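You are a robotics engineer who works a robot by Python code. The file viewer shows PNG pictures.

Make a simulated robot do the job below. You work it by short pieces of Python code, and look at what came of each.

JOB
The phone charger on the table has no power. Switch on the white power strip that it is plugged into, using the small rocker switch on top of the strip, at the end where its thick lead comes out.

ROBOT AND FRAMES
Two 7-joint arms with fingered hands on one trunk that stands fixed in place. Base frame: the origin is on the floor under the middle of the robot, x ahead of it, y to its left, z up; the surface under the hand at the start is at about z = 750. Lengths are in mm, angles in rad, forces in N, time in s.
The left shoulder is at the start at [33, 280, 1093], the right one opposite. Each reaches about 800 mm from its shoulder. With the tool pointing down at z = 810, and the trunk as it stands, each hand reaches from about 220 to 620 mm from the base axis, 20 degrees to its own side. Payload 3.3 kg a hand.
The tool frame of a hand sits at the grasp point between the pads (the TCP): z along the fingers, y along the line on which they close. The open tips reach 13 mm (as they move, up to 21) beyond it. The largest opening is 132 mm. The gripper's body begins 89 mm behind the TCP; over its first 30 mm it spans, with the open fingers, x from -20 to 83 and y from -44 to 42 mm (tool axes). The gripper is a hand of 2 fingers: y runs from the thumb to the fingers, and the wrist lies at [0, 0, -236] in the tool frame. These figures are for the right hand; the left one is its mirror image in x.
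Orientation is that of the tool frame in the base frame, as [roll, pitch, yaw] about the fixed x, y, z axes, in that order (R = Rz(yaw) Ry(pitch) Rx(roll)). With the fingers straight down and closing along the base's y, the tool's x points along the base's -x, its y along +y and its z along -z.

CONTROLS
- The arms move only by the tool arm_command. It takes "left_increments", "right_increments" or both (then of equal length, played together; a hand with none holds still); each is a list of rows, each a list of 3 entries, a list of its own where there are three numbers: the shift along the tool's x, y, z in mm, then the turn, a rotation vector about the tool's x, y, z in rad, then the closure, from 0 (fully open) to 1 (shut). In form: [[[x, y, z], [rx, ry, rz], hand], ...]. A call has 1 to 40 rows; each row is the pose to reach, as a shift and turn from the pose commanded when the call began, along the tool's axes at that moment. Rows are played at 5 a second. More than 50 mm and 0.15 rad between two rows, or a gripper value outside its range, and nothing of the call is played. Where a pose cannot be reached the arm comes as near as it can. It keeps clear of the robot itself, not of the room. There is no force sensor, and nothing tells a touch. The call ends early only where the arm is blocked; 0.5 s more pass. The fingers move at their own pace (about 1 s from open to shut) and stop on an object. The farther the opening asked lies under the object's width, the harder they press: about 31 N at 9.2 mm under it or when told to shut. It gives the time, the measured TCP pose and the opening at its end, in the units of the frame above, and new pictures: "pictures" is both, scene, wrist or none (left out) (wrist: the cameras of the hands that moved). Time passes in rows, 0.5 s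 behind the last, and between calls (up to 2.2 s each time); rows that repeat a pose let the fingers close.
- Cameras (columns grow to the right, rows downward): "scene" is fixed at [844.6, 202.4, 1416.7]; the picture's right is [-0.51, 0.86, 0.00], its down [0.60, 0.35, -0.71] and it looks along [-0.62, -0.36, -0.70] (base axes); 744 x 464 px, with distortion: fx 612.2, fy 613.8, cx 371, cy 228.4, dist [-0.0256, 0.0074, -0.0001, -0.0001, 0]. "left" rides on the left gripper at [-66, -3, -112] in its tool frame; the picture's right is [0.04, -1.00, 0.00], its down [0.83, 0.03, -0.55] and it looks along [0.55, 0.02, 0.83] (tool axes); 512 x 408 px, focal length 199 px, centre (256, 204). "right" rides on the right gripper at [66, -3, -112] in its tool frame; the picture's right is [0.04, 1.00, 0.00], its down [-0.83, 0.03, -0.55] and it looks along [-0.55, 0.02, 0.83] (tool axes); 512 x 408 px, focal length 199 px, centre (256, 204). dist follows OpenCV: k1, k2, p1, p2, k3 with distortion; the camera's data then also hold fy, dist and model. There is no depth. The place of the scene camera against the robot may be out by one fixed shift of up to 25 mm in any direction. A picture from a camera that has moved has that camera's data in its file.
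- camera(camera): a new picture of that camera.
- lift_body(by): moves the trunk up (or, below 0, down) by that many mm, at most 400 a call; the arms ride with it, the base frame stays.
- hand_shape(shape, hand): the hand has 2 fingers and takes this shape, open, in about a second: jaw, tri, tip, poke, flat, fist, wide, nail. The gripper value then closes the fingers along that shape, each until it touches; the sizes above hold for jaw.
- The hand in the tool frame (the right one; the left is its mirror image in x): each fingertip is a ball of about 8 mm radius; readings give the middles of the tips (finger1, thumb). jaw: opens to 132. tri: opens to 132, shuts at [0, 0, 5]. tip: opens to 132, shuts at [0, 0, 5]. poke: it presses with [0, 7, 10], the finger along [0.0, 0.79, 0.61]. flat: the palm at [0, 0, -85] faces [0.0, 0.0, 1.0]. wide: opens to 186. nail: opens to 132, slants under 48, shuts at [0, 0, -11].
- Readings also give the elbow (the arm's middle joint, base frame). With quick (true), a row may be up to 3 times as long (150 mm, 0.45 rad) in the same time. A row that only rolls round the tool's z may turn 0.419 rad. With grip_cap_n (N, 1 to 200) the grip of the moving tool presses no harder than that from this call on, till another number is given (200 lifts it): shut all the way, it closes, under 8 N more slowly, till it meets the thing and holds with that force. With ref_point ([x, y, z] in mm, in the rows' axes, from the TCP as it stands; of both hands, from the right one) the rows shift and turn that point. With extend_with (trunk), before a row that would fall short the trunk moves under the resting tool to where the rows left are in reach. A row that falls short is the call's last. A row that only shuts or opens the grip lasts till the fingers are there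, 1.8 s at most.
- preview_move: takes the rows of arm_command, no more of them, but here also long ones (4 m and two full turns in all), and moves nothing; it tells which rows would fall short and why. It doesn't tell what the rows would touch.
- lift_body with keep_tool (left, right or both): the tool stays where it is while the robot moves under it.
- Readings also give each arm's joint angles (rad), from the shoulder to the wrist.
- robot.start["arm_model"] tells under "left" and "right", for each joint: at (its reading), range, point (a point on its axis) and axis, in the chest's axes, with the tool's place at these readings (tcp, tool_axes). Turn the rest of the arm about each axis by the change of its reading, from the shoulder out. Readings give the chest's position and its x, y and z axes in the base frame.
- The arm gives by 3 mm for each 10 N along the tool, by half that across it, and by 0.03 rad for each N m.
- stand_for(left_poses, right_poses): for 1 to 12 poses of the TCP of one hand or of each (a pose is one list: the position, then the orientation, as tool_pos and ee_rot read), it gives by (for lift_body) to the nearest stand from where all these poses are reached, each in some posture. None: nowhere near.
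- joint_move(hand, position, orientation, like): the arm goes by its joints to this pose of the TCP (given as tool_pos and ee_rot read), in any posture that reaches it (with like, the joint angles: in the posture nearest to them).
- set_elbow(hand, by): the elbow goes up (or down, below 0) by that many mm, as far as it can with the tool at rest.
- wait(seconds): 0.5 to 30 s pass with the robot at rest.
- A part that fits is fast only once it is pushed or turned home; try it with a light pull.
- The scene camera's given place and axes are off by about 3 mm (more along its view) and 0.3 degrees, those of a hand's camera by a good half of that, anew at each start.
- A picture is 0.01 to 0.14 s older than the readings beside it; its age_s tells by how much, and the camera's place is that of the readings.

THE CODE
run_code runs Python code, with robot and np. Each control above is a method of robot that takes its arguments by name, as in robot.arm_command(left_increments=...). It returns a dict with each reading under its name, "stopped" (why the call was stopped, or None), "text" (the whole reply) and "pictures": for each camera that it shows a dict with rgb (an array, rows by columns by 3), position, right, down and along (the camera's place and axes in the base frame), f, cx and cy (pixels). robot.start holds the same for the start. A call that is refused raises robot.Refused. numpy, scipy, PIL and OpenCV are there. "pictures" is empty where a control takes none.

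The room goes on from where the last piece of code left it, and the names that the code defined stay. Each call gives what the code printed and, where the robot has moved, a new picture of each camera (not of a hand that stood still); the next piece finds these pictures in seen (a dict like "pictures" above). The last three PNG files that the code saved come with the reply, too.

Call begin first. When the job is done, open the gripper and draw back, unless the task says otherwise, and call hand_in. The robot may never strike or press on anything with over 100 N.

Request:
begin()

```text
The code runs in /workdir/runs/start0.
clock: 0.0
left_tool_pos: [400.0, 91.7, 1058.4]
left_ee_rot: [3.14, 0.001, -3.141]
left_grip_width: 131.8
left_shape: jaw
left_fingertips: [[-0.4, 73.5, 4.3], [0.0, -75.1, 4.9]]
left_joint angles: [2.728, -0.119, -2.375, 1.374, -0.827, 1.232, -1.628]
left_elbow: [185.7, 224.9, 1341.0]
right_tool_pos: [405.0, -243.3, 1023.2]
right_ee_rot: [3.139, 0.0, -3.141]
right_grip_width: 131.8
right_shape: jaw
right_fingertips: [[0.2, 74.0, 5.1], [0.6, -75.2, 4.1]]
right_joint angles: [2.536, 0.354, -2.124, 1.539, -1.461, 0.827, 0.991]
right_elbow: [217.3, -358.5, 1305.2]
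trunk travel left (down, up): [-375.0, 386.0]
chest position: [17.0, -1.4, 1093.7]
chest axes: [[0.9977, 0.0002, -0.0672], [-0.0002, 1.0, 0.0008], [0.0672, -0.0008, 0.9977]]
at 0 s; pictures: scene, right, left
```

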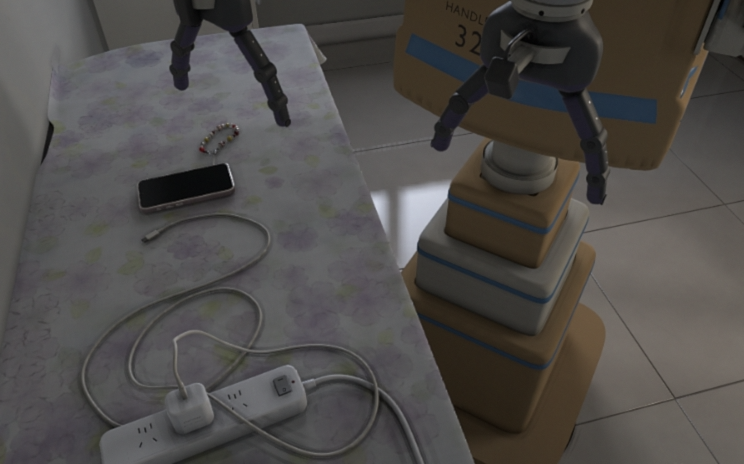

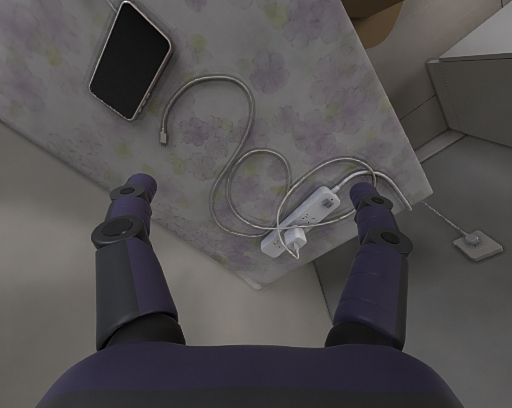

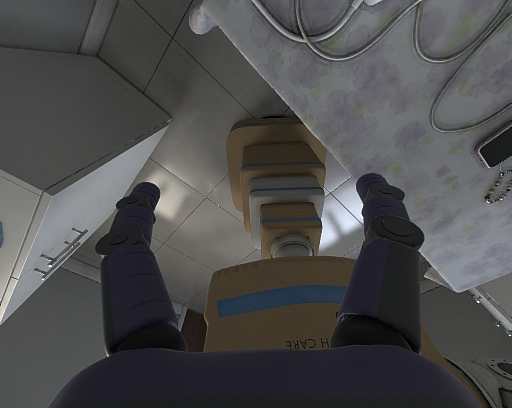

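```python
from PIL import Image
import cv2
S=robot.start
print(S.keys())
for k,v in S['pictures'].items():
    print(k,{a:b for a,b in v.items() if a!='rgb'})
def crop(p,box,s,name,gain=1.0):
    im=Image.fromarray(np.clip(p['rgb'].astype(float)*gain,0,255).astype(np.uint8)).crop(box)
    im=im.resize((im.width*s,im.height*s),Image.BICUBIC); im.save(name)
crop(S['pictures']['scene'],(230,340,350,430),8,'a.png',1.6)
crop(S['pictures']['right'],(250,150,390,270),7,'b.png',1.3)
print(S['arm_model'])
```

```text
dict_keys(['stopped', 'text', 'clock', 'left_tool_pos', 'left_ee_rot', 'left_grip_width', 'left_shape', 'left_fingertips', 'left_joint angles', 'left_elbow', 'right_tool_pos', 'right_ee_rot', 'right_grip_width', 'right_shape', 'right_fingertips', 'right_joint angles', 'right_elbow', 'trunk travel left (down, up)', 'chest position', 'chest axes', 'pictures', 'arm_model'])
scene {'position': array([ 844.6,  202.4, 1416.7]), 'right': array([-0.5057,  0.8627,  0.    ]), 'down': array([ 0.604 ,  0.3541, -0.714 ]), 'along': array([-0.616 , -0.361 , -0.7002]), 'f': 612.2, 'cx': 371.0, 'cy': 228.4, 'fy': 613.8, 'dist': array([-0.0256,  0.0074, -0.0001, -0.0001,  0.    ]), 'model': 'radial', 'age_s': 0.028}
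right {'position': array([ 340.3, -245.7, 1136.4]), 'right': array([-0.0416,  0.9991,  0.0034]), 'down': array([0.8311, 0.0327, 0.5552]), 'along': array([ 0.5545,  0.0258, -0.8317]), 'f': 198.6, 'cx': 256.0, 'cy': 204.0, 'age_s': 0.021}
left {'position': array([ 465.2,   89.9, 1168.9]), 'right': array([-0.0393, -0.9993, -0.0015]), 'down': array([-0.8315,  0.0318,  0.5547]), 'along': array([-0.5542,  0.023 , -0.832 ]), 'f': 198.6, 'cx': 256.0, 'cy': 204.0, 'age_s': 0.02}
{'left': {'at': [2.72725, -0.11833, -2.37592, 1.37392, -0.82659, 1.23168, -1.62787], 'range': [[-1.15192, 2.96706], [-0.40143, 2.56563], [-2.56563, 2.56563], [0.03491, 2.51327], [-1.46608, 1.46608], [-2.00713, 2.00713], [-3.00197, 3.00197]], 'point': [[15.8, 215.0, 0.6], [15.8, 281.1, 0.5], [50.5, 270.8, 80.1], [149.1, 227.4, 255.4], [293.9, 89.7, 247.6], [362.1, 93.5, 228.8], [365.9, 93.5, 173.9]], 'axis': [[-0.0001, -1.0, 0.0008], [-0.9169, 0.0004, 0.3992], [-0.3964, 0.1174, -0.9105], [0.6694, 0.7157, -0.1991], [-0.2658, -0.0195, -0.9638], [-0.0568, 0.9984, -0.0045], [-0.0694, 0.0006, 0.9976]], 'slides': [False, False, False, False, False, False, False], 'tcp': [378.5, 93.4, -7.0], 'tool_axes': [[-0.9976, 0.0001, -0.0694], [0.0002, 1.0, -0.0006], [0.0694, -0.0006, -0.9976]]}, 'right': {'at': [2.53631, 0.35483, -2.12337, 1.53973, -1.46154, 0.82798, 0.99082], 'range': [[-1.15192, 2.96706], [-0.40143, 2.56563], [-2.56563, 2.56563], [0.03491, 2.51327], [-1.46608, 1.46608], [-2.00713, 2.00713], [-3.00197, 3.00197]], 'point': [[15.8, -213.3, 0.9], [15.8, -279.3, 1.0], [62.2, -309.6, 68.6], [187.3, -357.7, 224.7], [323.8, -212.4, 240.7], [370.7, -241.0, 196.1], [374.6, -241.0, 141.2]], 'axis': [[-0.0001, -1.0, 0.0008], [0.8245, -0.0005, -0.5658], [0.5306, -0.3468, 0.7735], [-0.5987, 0.4927, 0.6316], [0.5116, -0.3715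, 0.7748], [0.5473, 0.836, 0.0394], [0.0711, 0.0005, -0.9975]], 'slides': [False, False, False, False, False, False, False], 'tcp': [387.5, -240.9, -39.7], 'tool_axes': [[-0.9975, 0.0009, -0.0711], [0.0008, 1.0, 0.0005], [0.0711, 0.0005, -0.9975]]}}
at 0 s; pictures: a.png, b.png
```

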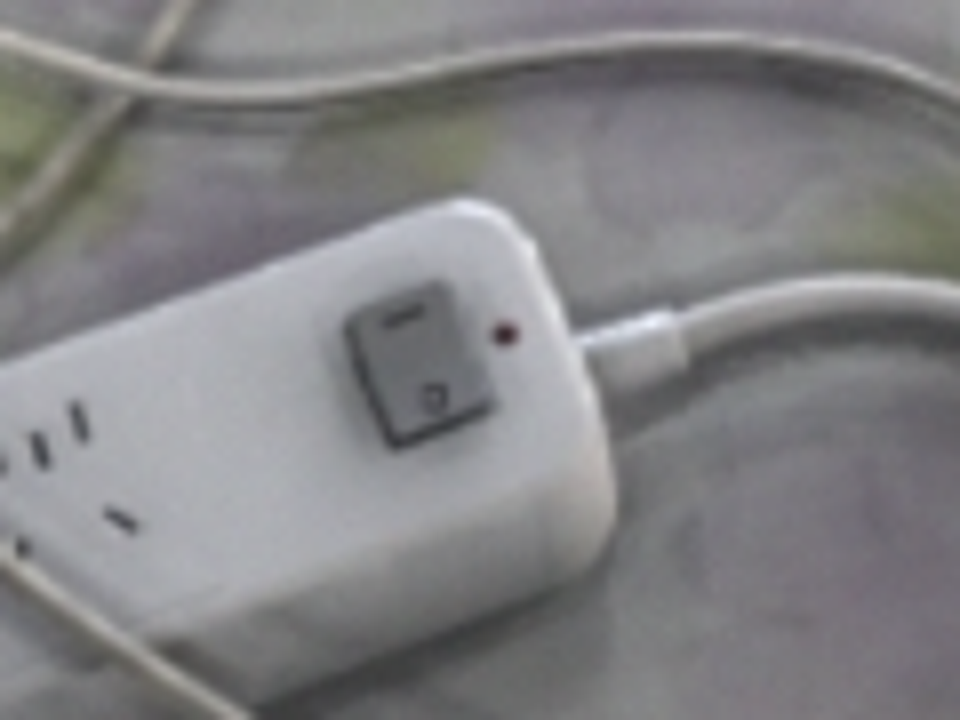

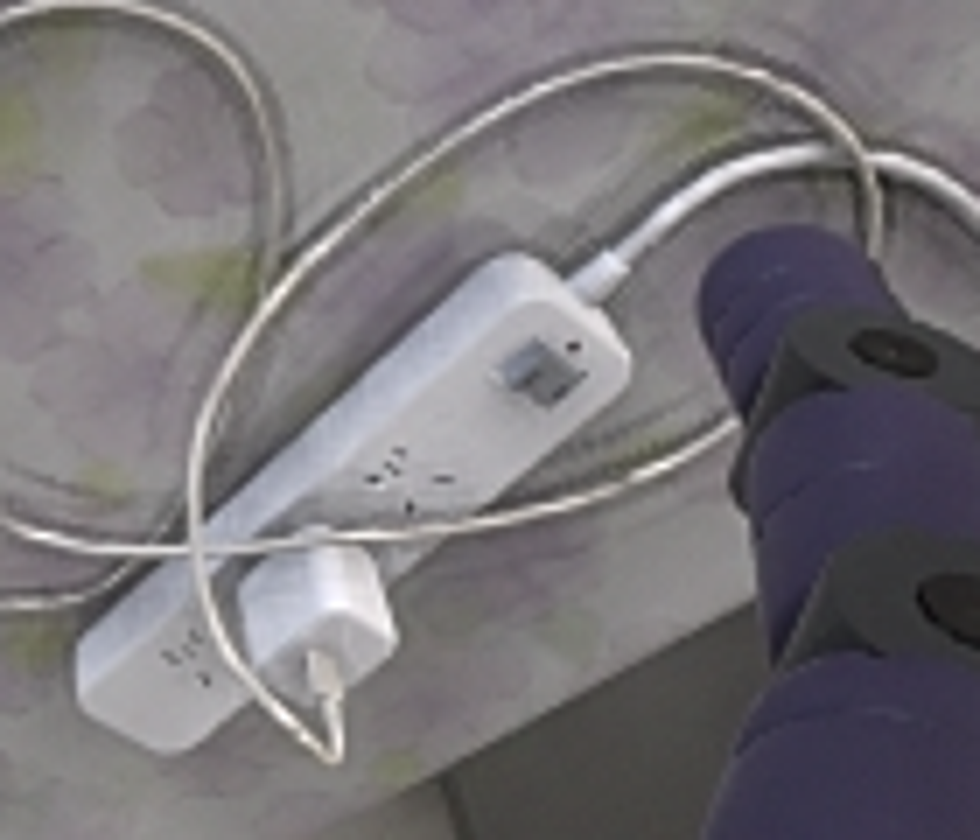

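```python
def ray(p,u,v):
    f=p['f'];fy=p.get('fy',f)
    x=(u-p['cx'])/f;y=(v-p['cy'])/fy
    if 'dist' in p:
        q=cv2.undistortPoints(np.array([[[u,v]]],float),np.array([[f,0,p['cx']],[0,fy,p['cy']],[0,0,1]]),np.array(p['dist']))[0,0];x,y=q
    d=x*np.array(p['right'])+y*np.array(p['down'])+np.array(p['along'])
    return np.array(p['position']),d/np.linalg.norm(d)
def tri(rs):
    A=np.zeros((3,3));b=np.zeros(3)
    for o,d in rs:
        M=np.eye(3)-np.outer(d,d);A+=M;b+=M@o
    X=np.linalg.solve(A,b)
    return X,[np.linalg.norm(np.cross(X-o,d)) for o,d in rs]
def atz(p,u,v,z):
    o,d=ray(p,u,v);return o+d*(z-o[2])/d[2]
def proj(p,X):
    d=np.array(X)-p['position'];z=d@p['along'];x=d@p['right']/z;y=d@p['down']/z
    if 'dist' in p:
        r2=x*x+y*y;k=1+p['dist'][0]*r2+p['dist'][1]*r2*r2;x*=k;y*=k
    return np.array([p['cx']+p['f']*x,p['cy']+p.get('fy',p['f'])*y])
sc=S['pictures']['scene'];rc=S['pictures']['right'];lc=S['pictures']['left']
np.set_printoptions(precision=2,suppress=True)
print('sw',tri([ray(sc,282.5,385.3),ray(rc,327.1,203.3)]))
print('led',tri([ray(sc,230+505/8,340+334/8),ray(rc,250+573/7,150+346/7)]))
print('usb end',tri([ray(sc,143,239),ray(rc,163,143)]))
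for nm,(u,v) in dict(I=(402,318),O=(433,398),led=(505,334),c1=(345,322),c2=(445,280),c3=(495,402),c4=(395,445)).items():
    print(nm,atz(sc,230+u/8,340+v/8,785))
```

```text
sw (array([567.09, -82.12, 783.27]), [np.float64(1.2847754318003743), np.float64(1.284775431800417)])
led (array([556.96, -74.27, 783.17]), [np.float64(1.4384586876455163), np.float64(1.4384586876455667)])
usb end (array([ 460.99, -417.34,  761.15]), [np.float64(2.6822570425793826), np.float64(2.682257042579364)])
I [562.39 -87.02 785.  ]
O [570.86 -75.22 785.  ]
led [556.88 -72.36 785.  ]
c1 [567.2  -93.87 785.  ]
c2 [553.94 -85.36 785.  ]
c3 [566.82 -67.05 785.  ]
c4 [579.86 -75.42 785.  ]
at 0 s; pictures: none, as the robot has not moved
```

```python
from scipy.spatial.transform import Rotation as Rot
r=robot.hand_shape(shape='poke',hand='right')
print(r['text'])
def RM(e): return Rot.from_euler('xyz',e).as_matrix()
print(robot.stand_for(right_poses=[[565,-90,795,np.pi,0,np.pi],[565,-90,900,np.pi,0,np.pi]])['text'])
```

```text
clock: 1.6
left_tool_pos: [399.5, 91.8, 1058.3]
left_ee_rot: [3.14, -0.001, -3.141]
left_grip_width: 131.8
left_shape: jaw
left_fingertips: [[-0.4, 73.5, 4.3], [0.0, -75.1, 4.9]]
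left_joint angles: [2.728, -0.119, -2.375, 1.375, -0.827, 1.232, -1.628]
left_elbow: [185.7, 224.9, 1341.0]
right_tool_pos: [404.8, -242.3, 1023.6]
right_ee_rot: [3.137, -0.002, -3.141]
right_grip_width: 0.0
right_shape: poke
right_fingertips: [[-0.7, 10.1, -30.9], [0.1, 3.9, 4.3]]
right_joint angles: [2.536, 0.356, -2.124, 1.539, -1.461, 0.829, 0.988]
right_elbow: [220.3, -358.6, 1302.2]
trunk travel left (down, up): [-375.0, 386.0]
chest position: [17.1, -1.4, 1093.7]
chest axes: [[0.9977, 0.0001, -0.0672], [0.0, 1.0, 0.0008], [0.0672, -0.0008, 0.9977]]
by: None
at 2 s; pictures: scene, right
```

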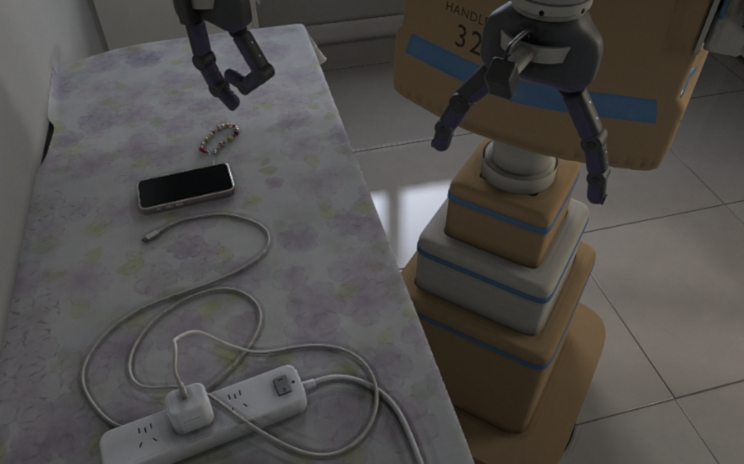

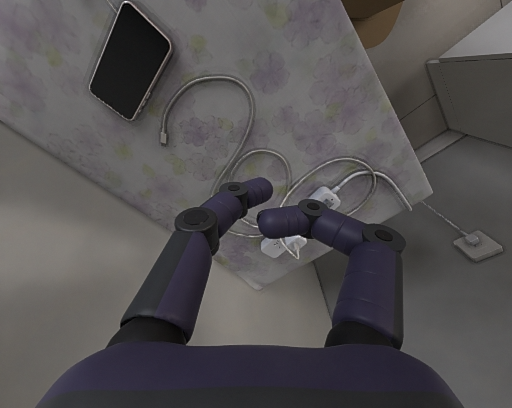

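```python
cur=r
def rel(pos0,R0,pos,R):
    return list(map(float,R0.T@(np.array(pos)-pos0))),list(map(float,Rot.from_matrix(R0.T@R).as_rotvec()))
p0=np.array(cur['right_tool_pos']);R0=RM(cur['right_ee_rot'])
Rd=RM([np.pi,0,np.pi])
for yaw in [0,0.6,-0.6,1.2]:
    R=Rot.from_rotvec([0,0,yaw]).as_matrix()@Rd
    rows=[]
    for z in [900,850,795]:
        s,w=rel(p0,R0,[565,-90,z],R);rows.append([s,w,0.0])
    q=robot.preview_move(right_increments=rows)
    print(yaw,q['text'],'\n')
p=seen['right']
for nm,(u,v) in dict(fk=(383,235),fk2=(310,207),ftip=(270,222),tk=(197,219),tk2=(233,188),ttip=(260,189)).items():
    o,d=ray(p,u,v);ot=R0.T@(o-p0);dt=R0.T@d
    for x in (0,10): print(nm,ot+dt*(x-ot[0])/dt[0])
```

```text
0 right hand would fall short: row 1, 2, 3 (row 1: joint 3 at its end (1 is at the shoulder); short by 76.0 mm and 0.0 rad; the last pose is in reach with the trunk moved by -50.0 mm; with extend_with the robot looks for a place from which the rows are in reach)
right fingertips at the last pose, as now bent (base frame): [[565.0, -80.0, 828.0], [565.0, -86.0, 792.0]] 

0.6 right hand would fall short: row 1, 2, 3 (row 1: joint 3 at its end (1 is at the shoulder); short by 76.0 mm and 0.175 rad; the last pose is in reach with the trunk moved by -50.0 mm; with extend_with the robot looks for a place from which the rows are in reach)
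right fingertips at the last pose, as now bent (base frame): [[559.0, -82.0, 828.0], [563.0, -87.0, 792.0]] 

-0.6 right hand would fall short: row 1, 2, 3 (row 1: joint 3 at its end (1 is at the shoulder); short by 80.0 mm and 0.192 rad; the last pose is in reach with the trunk moved by -50.0 mm; with extend_with the robot looks for a place from which the rows are in reach)
right fingertips at the last pose, as now bent (base frame): [[571.0, -82.0, 828.0], [567.0, -87.0, 792.0]] 

1.2 right hand would fall short: row 1, 2, 3 (row 1: joint 3 at its end (1 is at the shoulder); short by 75.0 mm and 0.349 rad; the last pose is in reach with the trunk moved by -50.0 mm; with extend_with the robot looks for a place from which the rows are in reach)
right fingertips at the last pose, as now bent (base frame): [[556.0, -87.0, 828.0], [561.0, -89.0, 792.0]] 

fk [  0.    63.22 -36.95]
fk [ 10.    53.11 -48.32]
fk2 [  0.    31.75 -14.13]
fk2 [ 10.    26.47 -29.  ]
ftip [  0.     7.17 -29.47]
ftip [ 10.     5.66 -41.99]
tk [  0.   -31.03 -28.91]
tk [ 10.   -26.68 -41.51]
tk2 [  0.   -15.61   5.54]
tk2 [ 10.   -13.62 -12.36]
ttip [0.   2.46 5.47]
ttip [ 10.     1.68 -12.41]
at 2 s; pictures: scene
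```

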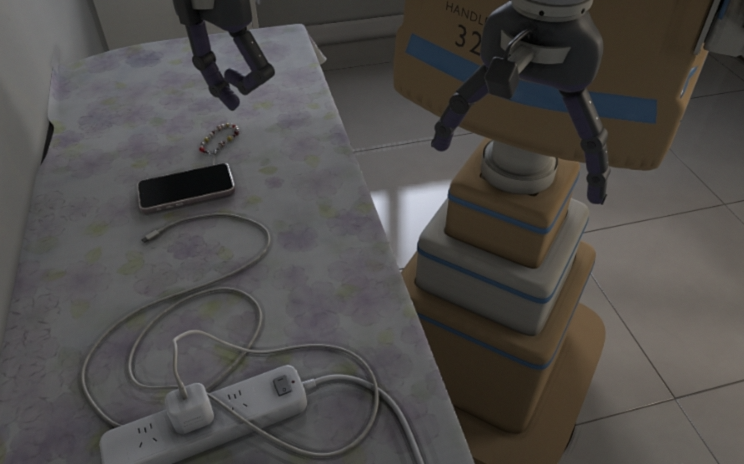

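```python
def Rpose(yaw,tilt):
    # yaw about base z from default; tilt: tool y dips downward
    return Rot.from_rotvec([0,0,yaw]).as_matrix()@Rd@Rot.from_rotvec([tilt,0,0]).as_matrix()
R=Rpose(np.pi/2,0.4);print(R)
for yaw in [0.95,1.3,1.57,1.9]:
  for tilt in [0.3,0.45]:
    R=Rpose(yaw,tilt)
    rows=[]
    for P in [[450,-200,1000],[540,-100,920],[562,-88,850],[562,-88,790]]:
        s,w=rel(p0,R0,P,R);rows.append([s,w,0.0])
    q=robot.preview_move(right_increments=rows)
    print(yaw,tilt,q['text'],'\n')
```

```text
[[-0.   -0.92  0.39]
 [-1.    0.   -0.  ]
 [ 0.   -0.39 -0.92]]
0.95 0.3 right hand would fall short: row 2, 3, 4 (row 2: the arm would meet the robot's body; short by 30.0 mm and 0.0 rad; another posture of the arm reaches the last pose; with extend_with the robot looks for a place from which the rows are in reach)
right fingertips at the last pose, as now bent (base frame): [[547.0, -77.0, 819.0], [560.0, -87.0, 786.0]] 

0.95 0.45 right hand would fall short: row 2, 3, 4 (row 2: the arm would meet the robot's body; short by 37.0 mm and 0.0 rad; another posture of the arm reaches the last pose; with extend_with the robot looks for a place from which the rows are in reach)
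right fingertips at the last pose, as now bent (base frame): [[544.0, -75.0, 816.0], [561.0, -88.0, 786.0]] 

1.3 0.3 every row is in reach
right fingertips at the last pose, as now bent (base frame): [[544.0, -83.0, 819.0], [560.0, -88.0, 786.0]] 

1.3 0.45 every row is in reach
right fingertips at the last pose, as now bent (base frame): [[540.0, -82.0, 816.0], [561.0, -88.0, 786.0]] 

1.57 0.3 every row is in reach
right fingertips at the last pose, as now bent (base frame): [[543.0, -88.0, 819.0], [560.0, -88.0, 786.0]] 

1.57 0.45 every row is in reach
right fingertips at the last pose, as now bent (base frame): [[540.0, -88.0, 816.0], [561.0, -88.0, 786.0]] 

1.9 0.3 every row is in reach
right fingertips at the last pose, as now bent (base frame): [[544.0, -94.0, 819.0], [560.0, -89.0, 786.0]] 

1.9 0.45 every row is in reach
right fingertips at the last pose, as now bent (base frame): [[541.0, -96.0, 816.0], [561.0, -89.0, 786.0]]
at 2 s; pictures: scene
```

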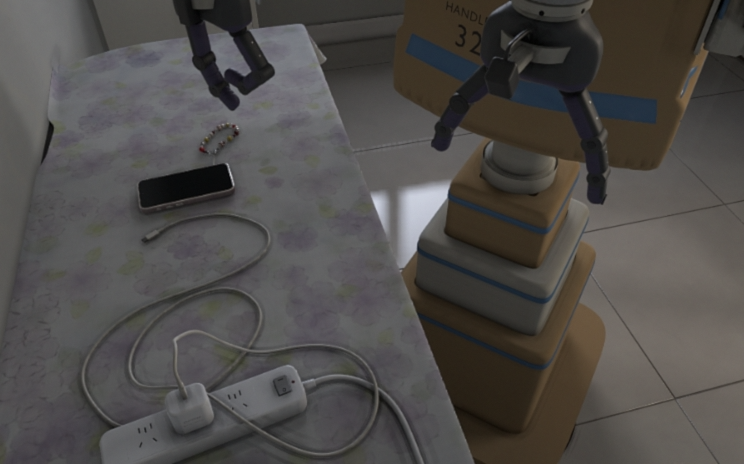

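```python
print('cabinet corner',tri([ray(lc,172,118),ray(rc,427,62)]))
def go(hand,pos,R,step=30,astep=0.12,grip=0.0,pictures=None,hold=0,preview=True):
    global cur
    p0=np.array(cur[hand+'_tool_pos']);R0=RM(cur[hand+'_ee_rot'])
    if hand in cmd: p0,R0=cmd[hand]
    s,w=rel(p0,R0,pos,R);s=np.array(s);w=np.array(w)
    n=int(max(1,np.ceil(np.linalg.norm(s)/step),np.ceil(np.linalg.norm(w)/astep)))
    rows=[[list(map(float,s*k/n)),list(map(float,w*k/n)),grip] for k in range(1,n+1)]
    rows+=[rows[-1]]*hold
    if preview:
        q=robot.preview_move(**{hand+'_increments':rows})
        if 'every row is in reach' not in q['text']:
            print('NOT MOVED',q['text']);return None
    kw={hand+'_increments':rows}
    if pictures: kw['pictures']=pictures
    cur=robot.arm_command(**kw)
    cmd[hand]=(np.array(pos,float),R)
    print(hand,'stopped',cur['stopped'],cur[hand+'_tool_pos'],cur[hand+'_ee_rot'],'err',np.array(cur[hand+'_tool_pos'])-pos,Rot.from_matrix(RM(cur[hand+'_ee_rot'])@R.T).as_rotvec()*1000,cur[hand+'_fingertips'])
    return cur
cmd={}
go('left',[400,170,1058],Rd)
Rp=Rpose(1.57,0.4)
if go('right',[470,-200,1000],Rpose(1.0,0.3)):
    go('right',[545,-100,915],Rp)
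print(cur['text'])
```

```text
cabinet corner (array([268.47, 569.49, -21.52]), [np.float64(0.49090582181478026), np.float64(0.4909058218146619)])
left stopped None [396.7, 171.2, 1058.7] [3.14, 0.001, -3.141] err [-3.3  1.2  0.7] [ 1.59 -1.    0.59] [[-0.4, 73.5, 4.3], [0.0, -75.1, 4.9]]
right stopped None [469.8, -197.9, 999.9] [-2.838, 0.003, -2.144] err [-0.2  2.1 -0.1] [ 0.58 -4.64 -2.41] [[-0.3, 11.0, -32.6], [0.6, 0.1, 5.2]]
right stopped None [543.8, -99.2, 916.7] [-2.738, 0.001, -1.578] err [-1.2  0.8  1.7] [ 0.99 -3.6  -6.41] [[-0.3, 11.0, -32.6], [0.6, 0.1, 5.2]]
clock: 8.1
left_tool_pos: [396.5, 171.6, 1059.1]
left_ee_rot: [-3.141, 0.001, -3.141]
left_grip_width: 131.8
left_shape: jaw
left_fingertips: [[-0.4, 73.5, 4.3], [0.0, -75.1, 4.9]]
left_joint angles: [2.714, 0.094, -2.314, 1.487, -1.147, 1.108, -1.932]
left_elbow: [185.8, 286.3, 1340.0]
right_tool_pos: [543.8, -99.2, 916.7]
right_ee_rot: [-2.738, 0.001, -1.578]
right_grip_width: 0.0
right_shape: poke
right_fingertips: [[-0.3, 11.0, -32.6], [0.6, 0.1, 5.2]]
right_joint angles: [2.257, -0.049, -2.25, 1.351, -0.932, 0.351, -0.126]
right_elbow: [280.9, -243.3, 1248.4]
right joints allow a turn about the tool's z of: [3.491, -2.967]
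trunk travel left (down, up): [-375.0, 386.0]
chest position: [17.7, 0.7, 1091.6]
chest axes: [[0.9977, 0.0, -0.0677], [0.0, 1.0, -0.0002], [0.0677, 0.0002, 0.9977]]
at 8 s; pictures: scene, right, left
```

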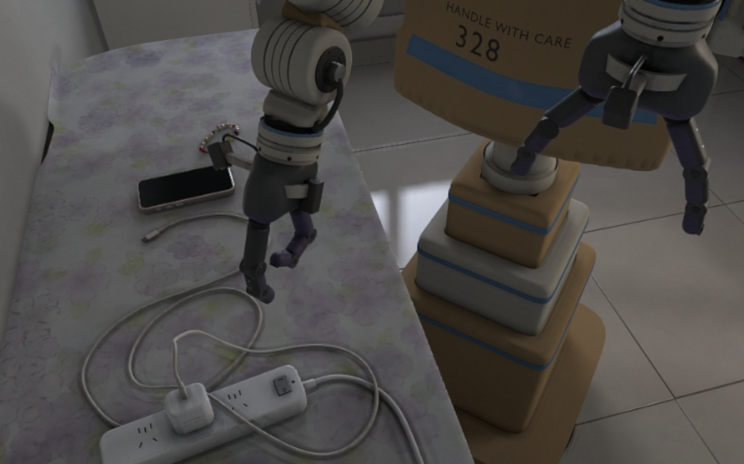

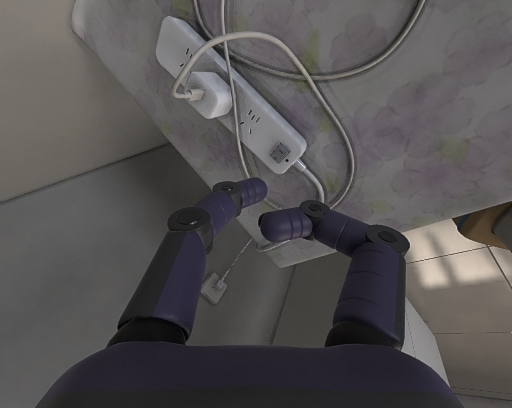

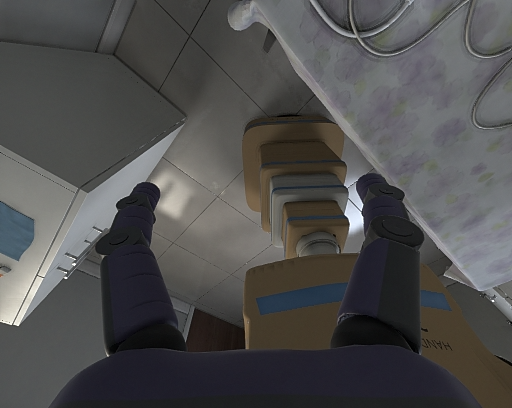

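```python
V1=seen['right'];S1=seen['scene']
crop(V1,(250,125,320,190),14,'a.png',1.3)
crop(V1,(140,0,380,230),4,'b.png',1.3)
crop(S1,(150,240,400,464),4,'c.png',1.6)
print(V1['position'],V1['along'])
print(tri([ray(rc,327.1,203.3),ray(V1,280,153)]))
tip=np.array(cur['right_tool_pos'])+RM(cur['right_ee_rot'])@np.array(cur['right_fingertips'][1])
print(tip,proj(S1,tip),proj(V1,tip))
```

```text
[ 501.6 -163.9 1019.7] [ 0.31  0.55 -0.77]
(array([565.81, -83.16, 786.39]), [np.float64(1.2911002225371968), np.float64(1.29110022253722)])
[545.75 -99.81 911.88] [267.36 297.54] [255.08 187.62]
at 8 s; pictures: a.png, b.png, c.png
```

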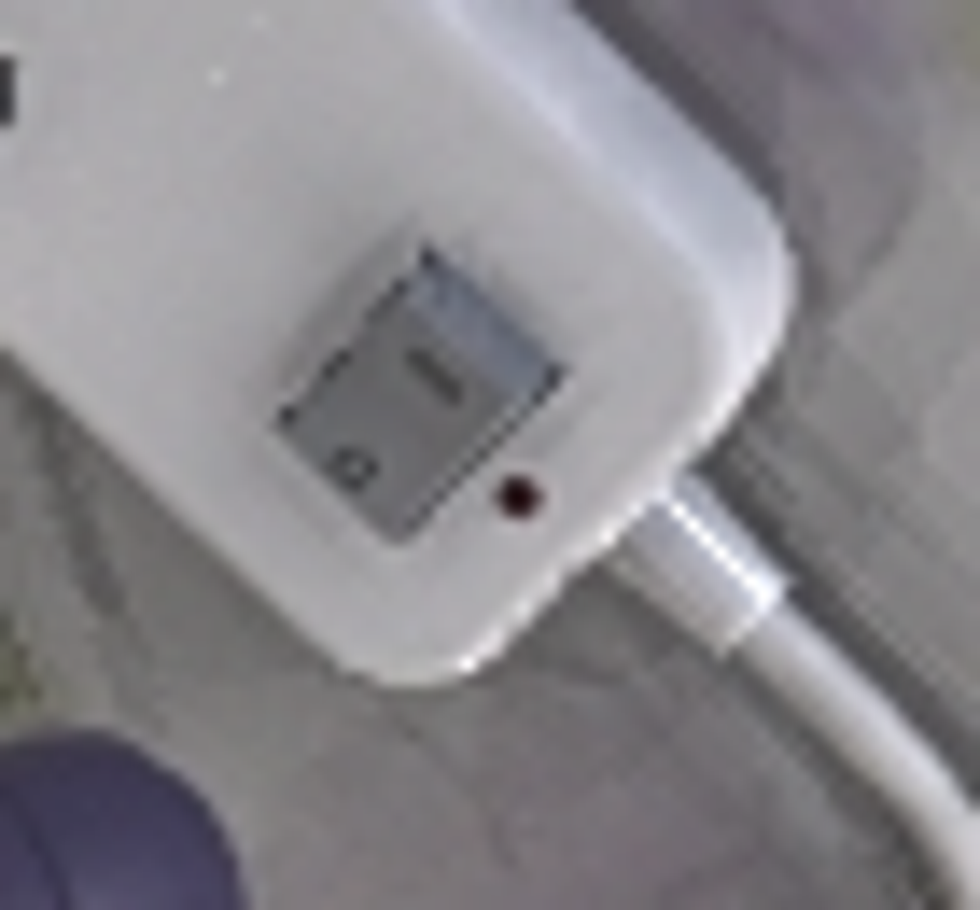

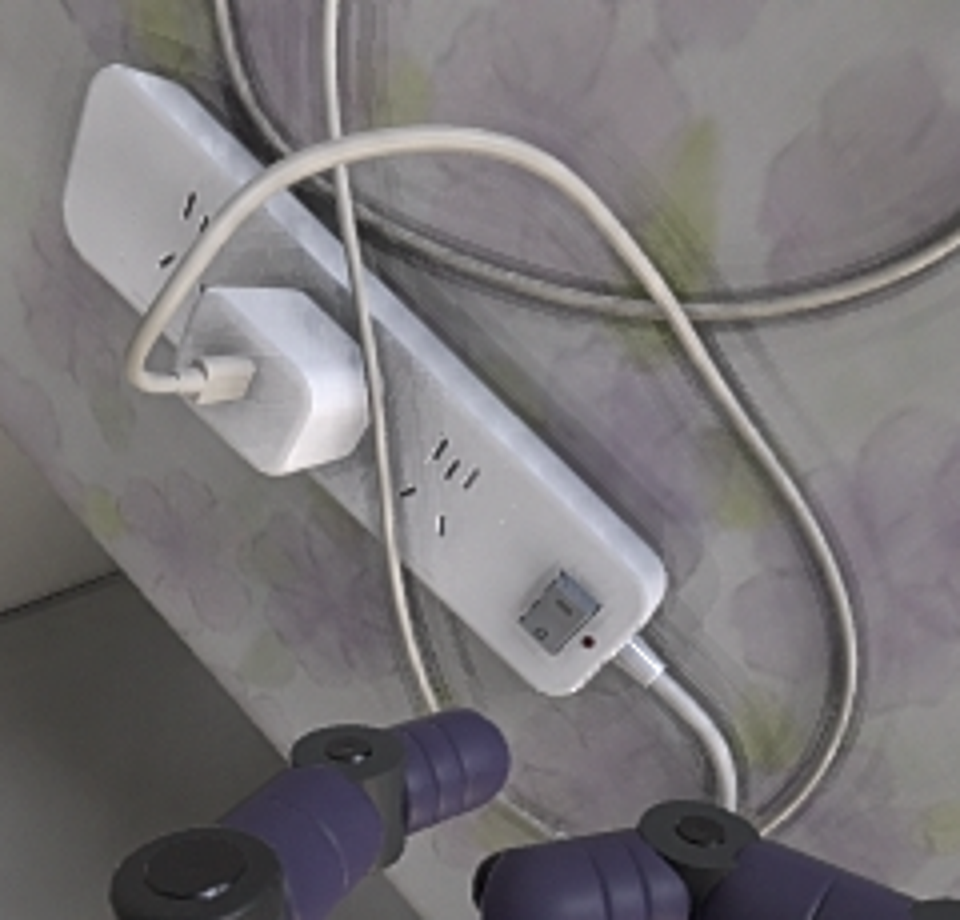

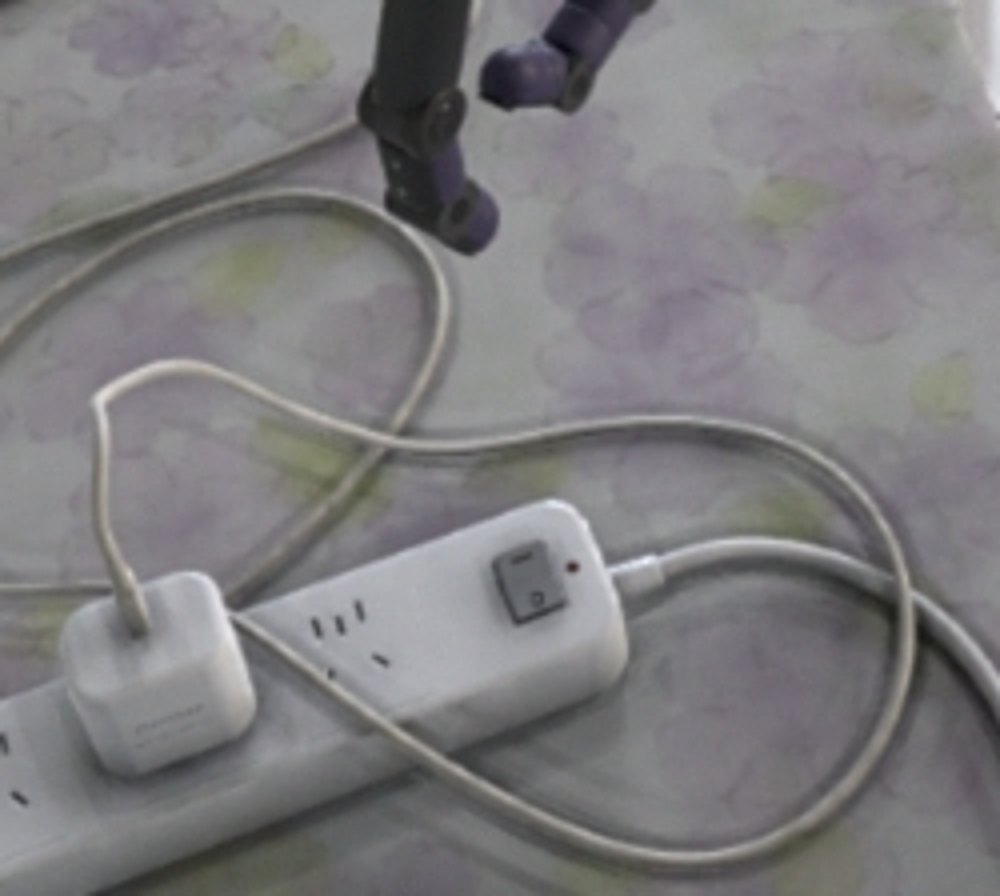

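```python
vc=[(195,382),(140,382),(135,360),(170,290),(230,215),(300,165),(380,142),(460,138),(540,165),(600,225),(660,295),(710,370),(770,460),(830,560),(850,660),(830,760)]
scb=[(130,590),(105,520),(98,440),(100,400),(130,380),(180,367),(230,378),(300,412),(380,440),(450,447),(550,435),(650,422),(740,428),(820,465),(875,520),(905,590)]
scb=np.array(scb,float);t=np.linspace(0,len(scb)-1,600)
sd=np.c_[np.interp(t,range(len(scb)),scb[:,0]),np.interp(t,range(len(scb)),scb[:,1])]
for u,v in vc:
    rv=ray(V1,140+u/4,v/4)
    res=[tri([rv,ray(S1,150+a/4,240+b/4)]) for a,b in sd]
    e=np.array([x[1][0] for x in res])
    idx=[i for i in range(1,len(e)-1) if e[i]<=e[i-1] and e[i]<=e[i+1] and e[i]<3]
    print((u,v),[res[i][0].round(0) for i in idx])
print('I',tri([ray(V1,250+435/14,125+378/14),ray(sc,230+402/8,340+318/8)]))
print('O',tri([ray(V1,250+352/14,125+467/14),ray(sc,230+433/8,340+398/8)]))
print('led',tri([ray(V1,250+518/14,125+497/14),ray(sc,230+505/8,340+334/8)]))
print('led wrist only',tri([ray(V1,250+518/14,125+497/14),ray(rc,250+573/7,150+346/7)]))
```

```text
(195, 382) [array([ 608., -149.,  891.])]
(140, 382) [array([ 649., -144.,  860.]), array([ 615., -148.,  897.])]
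(135, 360) [array([ 646., -149.,  864.]), array([ 616., -152.,  896.])]
(170, 290) [array([ 635., -162.,  862.]), array([ 615., -162.,  885.])]
(230, 215) [array([ 625., -175.,  853.]), array([ 612., -174.,  870.])]
(300, 165) [array([ 620., -185.,  833.]), array([ 605., -182.,  857.])]
(380, 142) [array([ 620., -193.,  796.]), array([ 595., -187.,  844.])]
(460, 138) [array([ 618., -199.,  753.]), array([ 583., -189.,  833.])]
(540, 165) [array([ 572., -186.,  817.])]
(600, 225) [array([ 562., -177.,  799.])]
(660, 295) [array([ 550., -164.,  780.])]
(710, 370) [array([ 536., -148.,  766.])]
(770, 460) [array([ 516., -126.,  759.])]
(830, 560) [array([ 493., -101.,  756.])]
(850, 660) [array([479., -73., 759.])]
(830, 760) [array([476., -39., 760.])]
I (array([563.92, -84.69, 789.34]), [np.float64(0.5309980479616422), np.float64(0.5309980479615988)])
O (array([571.31, -74.27, 786.65]), [np.float64(0.3447613160256178), np.float64(0.34476131602548693)])
led (array([556.25, -72.92, 783.67]), [np.float64(0.02616690028294521), np.float64(0.026166900282760513)])
led wrist only (array([555.8 , -75.45, 786.51]), [np.float64(1.3966125664709177), np.float64(1.3966125664709863)])
at 8 s; pictures: none, as the robot has not moved
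```

```python
def tipnow():
    return np.array(cur['right_tool_pos'])+RM(cur['right_ee_rot'])@np.array(cur['right_fingertips'][1])
go('right',[561,-80,840],Rp,step=20,pictures='both')
V2=cur['pictures']['right'];S2=cur['pictures']['scene']
print(tipnow(),proj(V2,[564,-85,789]),proj(V2,tipnow()),proj(S2,tipnow()))
crop(V2,(220,120,310,210),11,'a.png',1.3)
crop(S2,(230,310,350,430),8,'b.png',1.6)
```

```text
right stopped None [560.0, -80.1, 842.2] [-2.738, 0.001, -1.578] err [-1.  -0.1  2.2] [ 0.99 -3.6  -6.41] [[-0.3, 11.0, -32.6], [0.6, 0.1, 5.2]]
[561.95 -80.71 837.38] [276.64 158.75] [256.42 188.52] [280.21 356.59]
at 10 s; pictures: scene, right, a.png, b.png
```

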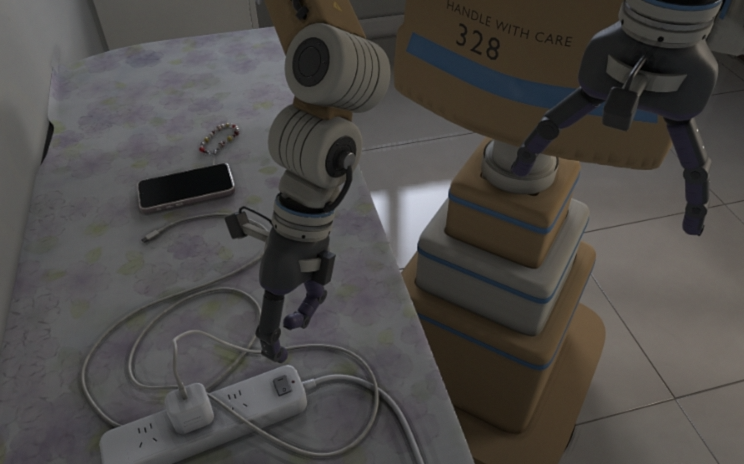

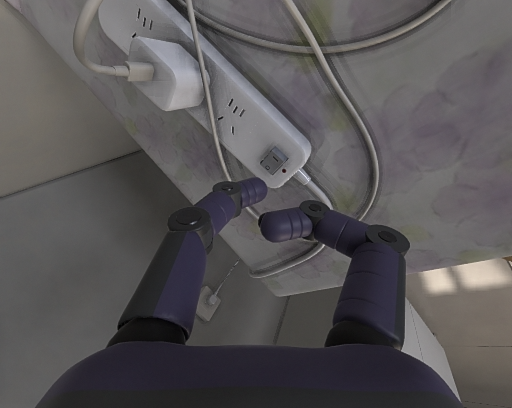

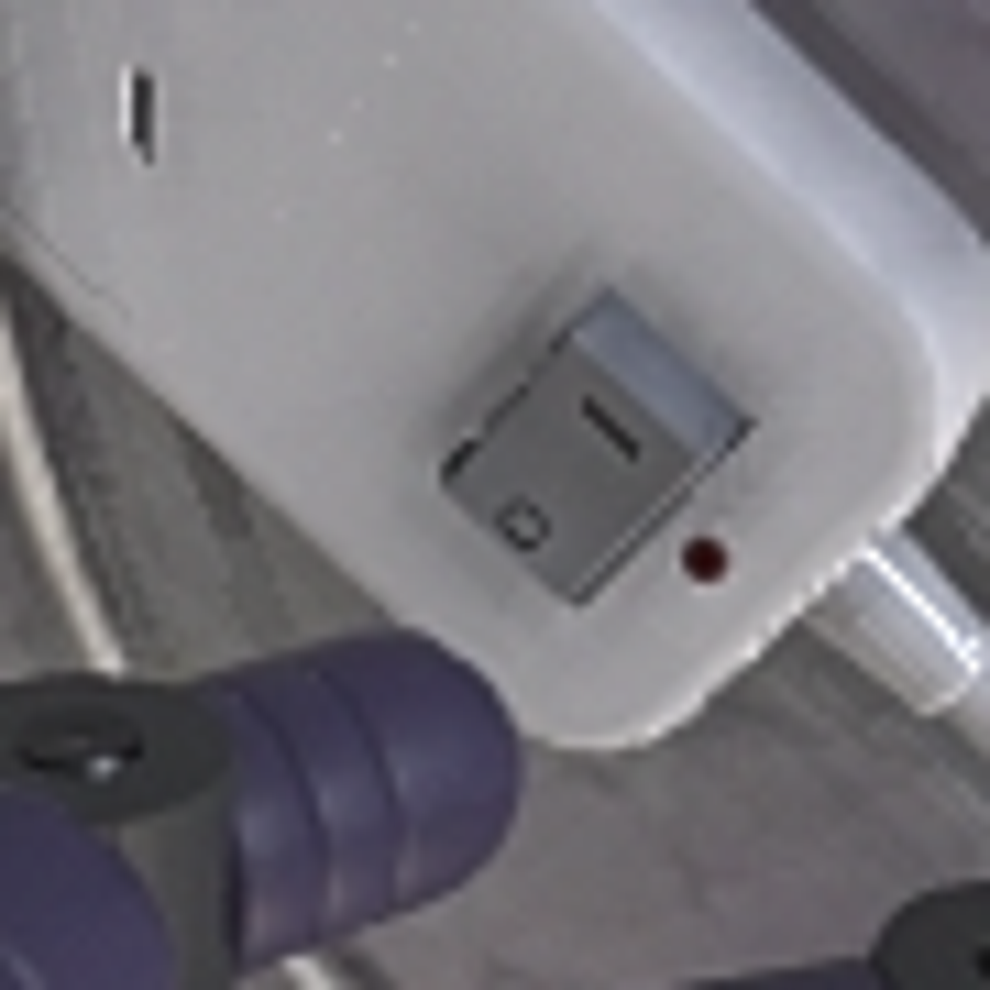

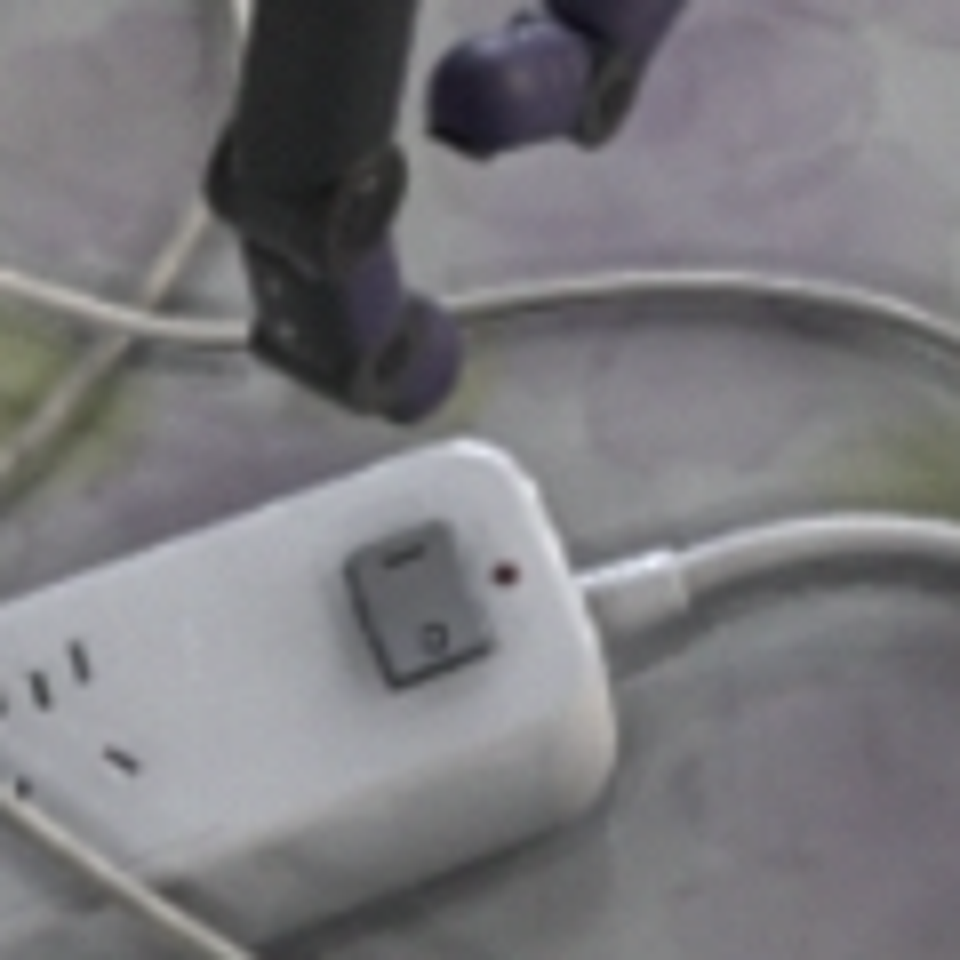

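```python
def w1(u,v): return ray(V1,250+u/14,125+v/14)
def w2(u,v): return ray(V2,220+u/11,120+v/11)
def s0(u,v,du=0,dv=0): return ray(sc,230+u/8+du,340+v/8+dv)
F=dict(I=((435,378),(612,428),(402,318)),O=((352,467),(523,524),(433,398)),led=((518,497),(704,559),(505,334)))
for k,(a,b,c) in F.items():
    print(k,'w1w2',tri([w1(*a),w2(*b)]))
    print(k,'w2 s',tri([w2(*b),s0(*c)]))
    print(k,'w2 s corrected',tri([w2(*b),s0(*c,-0.4,1.4)]))
    print(k,'all',tri([w1(*a),w2(*b),s0(*c,-0.4,1.4)]))
print('led w0 w2',tri([w2(704,559),ray(rc,250+573/7,150+346/7)]))
print('cornerI1',tri([w2(572,338),s0(352,320,-0.4,1.4)]),'cornerI2',tri([w2(705,462),s0(445,280,-0.4,1.4)]))
```

```text
I w1w2 (array([562.85, -86.27, 793.94]), [np.float64(0.6542410314412037), np.float64(0.654241031440945)])
I w2 s (array([564.58, -84.92, 789.72]), [np.float64(0.09883948719324187), np.float64(0.09883948719335109)])
I w2 s corrected (array([565.34, -84.63, 788.22]), [np.float64(0.3248773233810042), np.float64(0.3248773233809124)])
I all (array([564.84, -84.39, 788.01]), [np.float64(1.0760195931938072), np.float64(0.30701751396244453), np.float64(0.8499714603619558)])
O w1w2 (array([569.96, -76.48, 792.11]), [np.float64(0.6289871149983007), np.float64(0.6289871149982036)])
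O w2 s (array([571.99, -74.44, 787.14]), [np.float64(0.25261507392838456), np.float64(0.2526150739286404)])
O w2 s corrected (array([572.77, -74.1 , 785.74]), [np.float64(0.17194654601066833), np.float64(0.17194654601064982)])
O all (array([572.3 , -73.93, 785.48]), [np.float64(0.9533555095491478), np.float64(0.40883720320734884), np.float64(0.623910940593044)])
led w1w2 (array([557.35, -72.34, 782.01]), [np.float64(0.7267046019712102), np.float64(0.7267046019712011)])
led w2 s (array([557.06, -73.02, 784.3 ]), [np.float64(0.6155646497364263), np.float64(0.615564649736541)])
led w2 s corrected (array([557.78, -72.69, 782.85]), [np.float64(0.13566159848365003), np.float64(0.1356615984837655)])
led all (array([557.32, -72.62, 782.5 ]), [np.float64(0.8292887440628446), np.float64(0.6296631279437686), np.float64(0.2349513747748012)])
led w0 w2 (array([557.62, -74.48, 783.93]), [np.float64(1.1137290413859282), np.float64(1.1137290413859169)])
cornerI1 (array([569.23, -90.95, 787.86]), [np.float64(0.24704601667890683), np.float64(0.24704601667882267)]) cornerI2 (array([557.34, -83.11, 788.43]), [np.float64(0.05085701240211198), np.float64(0.05085701240209609)])
at 10 s; pictures: none, as the robot has not moved
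```

```python
def tipgo(T,step=8,**kw):
    off=tipnow()-cmd['right'][0]
    return go('right',np.array(T)-off,Rp,step=step,pictures='both',**kw)
def look():
    V=cur['pictures']['right'];Sx=cur['pictures']['scene']
    print('tip',tipnow(),'I in wrist',proj(V,[565,-84.6,788.5]),'tip in wrist',proj(V,tipnow()))
    crop(V,(215,135,305,225),10,'a.png',1.3)
    crop(Sx,(240,340,330,420),10,'b.png',1.7)
tipgo([564.8,-84.9,804])
look()
```

```text
right stopped None [564.4, -84.1, 807.1] [-2.738, 0.001, -1.578] err [0.55 0.09 0.48] [ 0.99 -3.6  -6.41] [[-0.3, 11.0, -32.6], [0.6, 0.1, 5.2]]
tip [566.35 -84.71 802.28] I in wrist [264.44 181.04] tip in wrist [255.18 188.87]
at 11 s; pictures: scene, right, a.png, b.png
```

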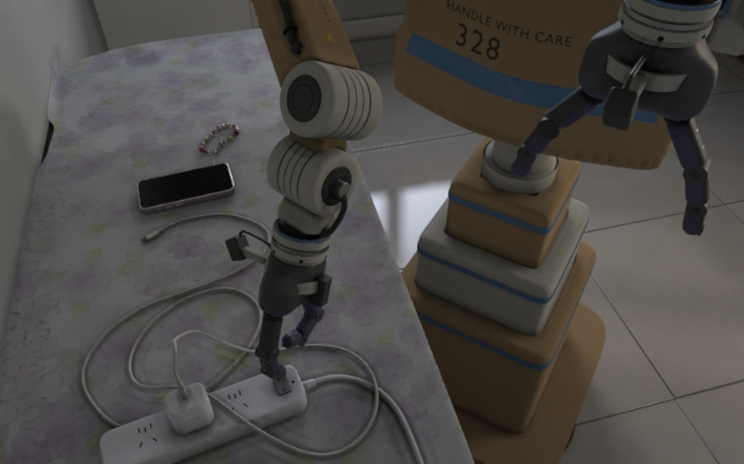

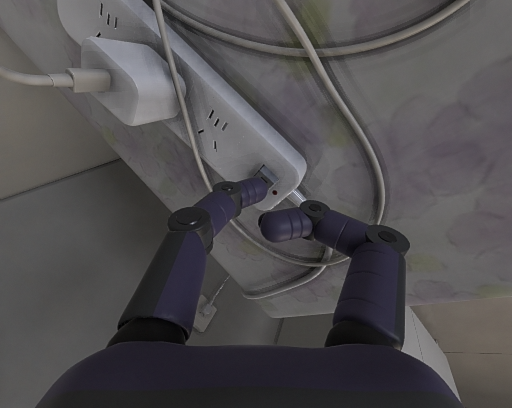

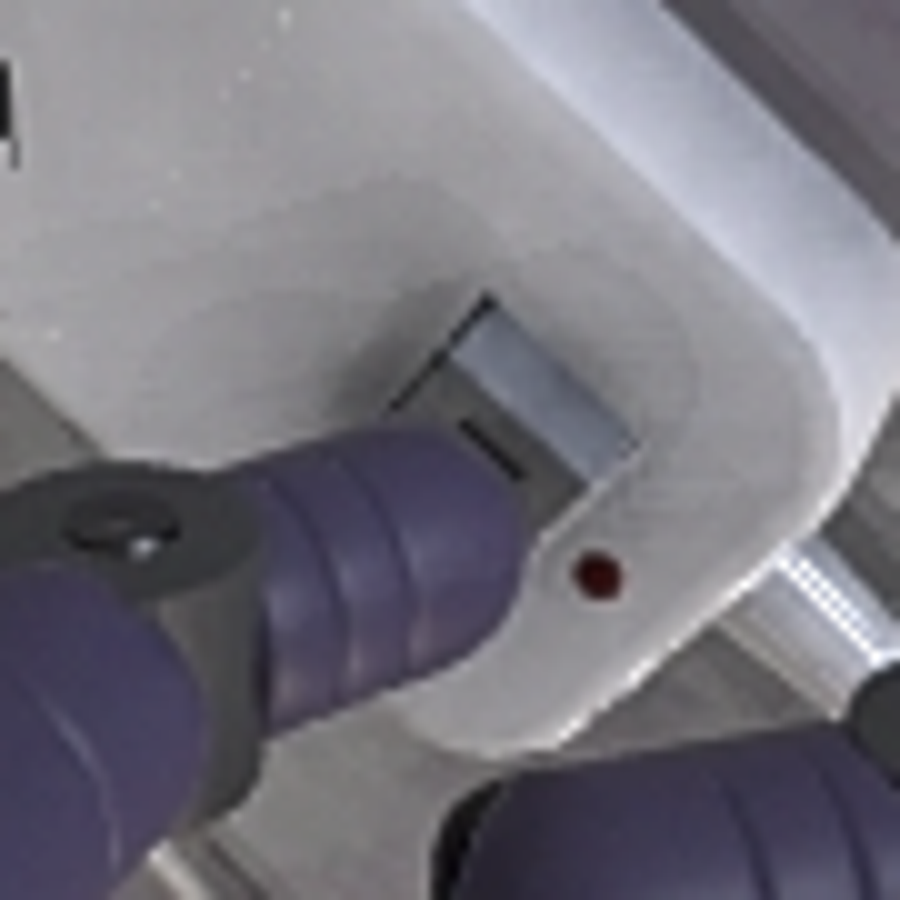

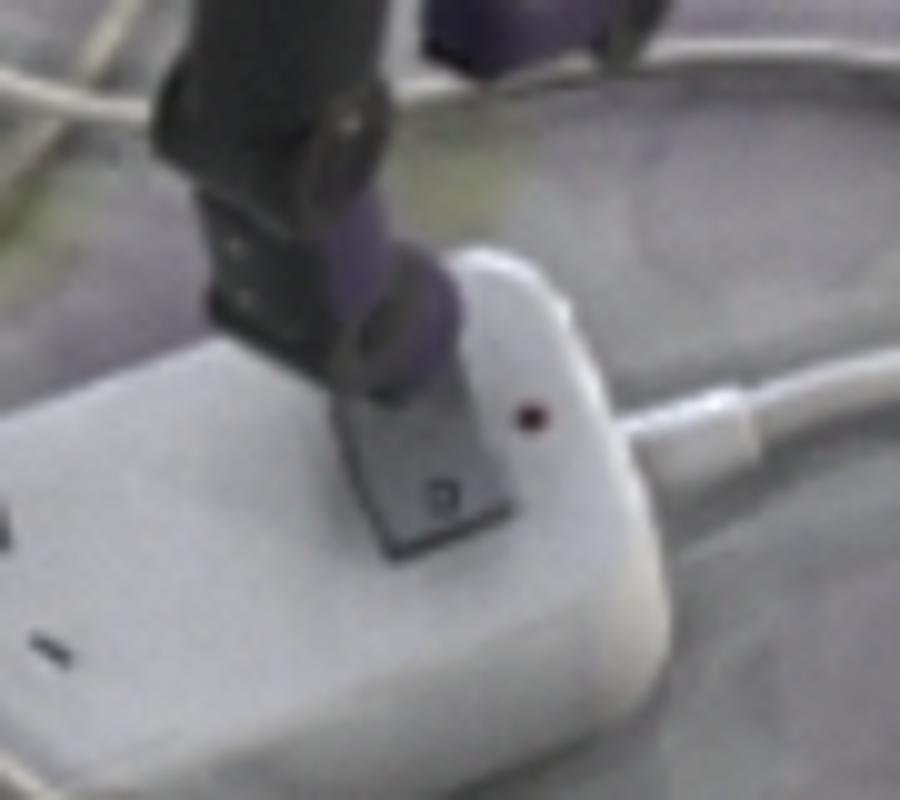

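```python
def nudge(d,step=2,hold=0):
    return go('right',cmd['right'][0]+np.array(d,float),Rp,step=step,pictures='both',hold=hold)
nudge([-1.8,-0.6,-2])
print(tipnow())
nudge([0,0,-4.5])
look()
```

```text
right stopped None [562.3, -84.1, 806.0] [-2.738, 0.001, -1.577] err [0.25 0.69 1.38] [ 0.99 -3.6  -5.41] [[-0.3, 11.0, -32.6], [0.6, 0.1, 5.2]]
[564.25 -84.71 801.18]
right stopped None [562.2, -84.9, 802.3] [-2.738, 0.001, -1.577] err [ 0.15 -0.11  2.18] [ 0.99 -3.6  -5.41] [[-0.3, 11.0, -32.6], [0.6, 0.1, 5.2]]
tip [564.15 -85.51 797.48] I in wrist [259.37 185.16] tip in wrist [255.49 189.96]
at 13 s; pictures: scene, right, a.png, b.png
```

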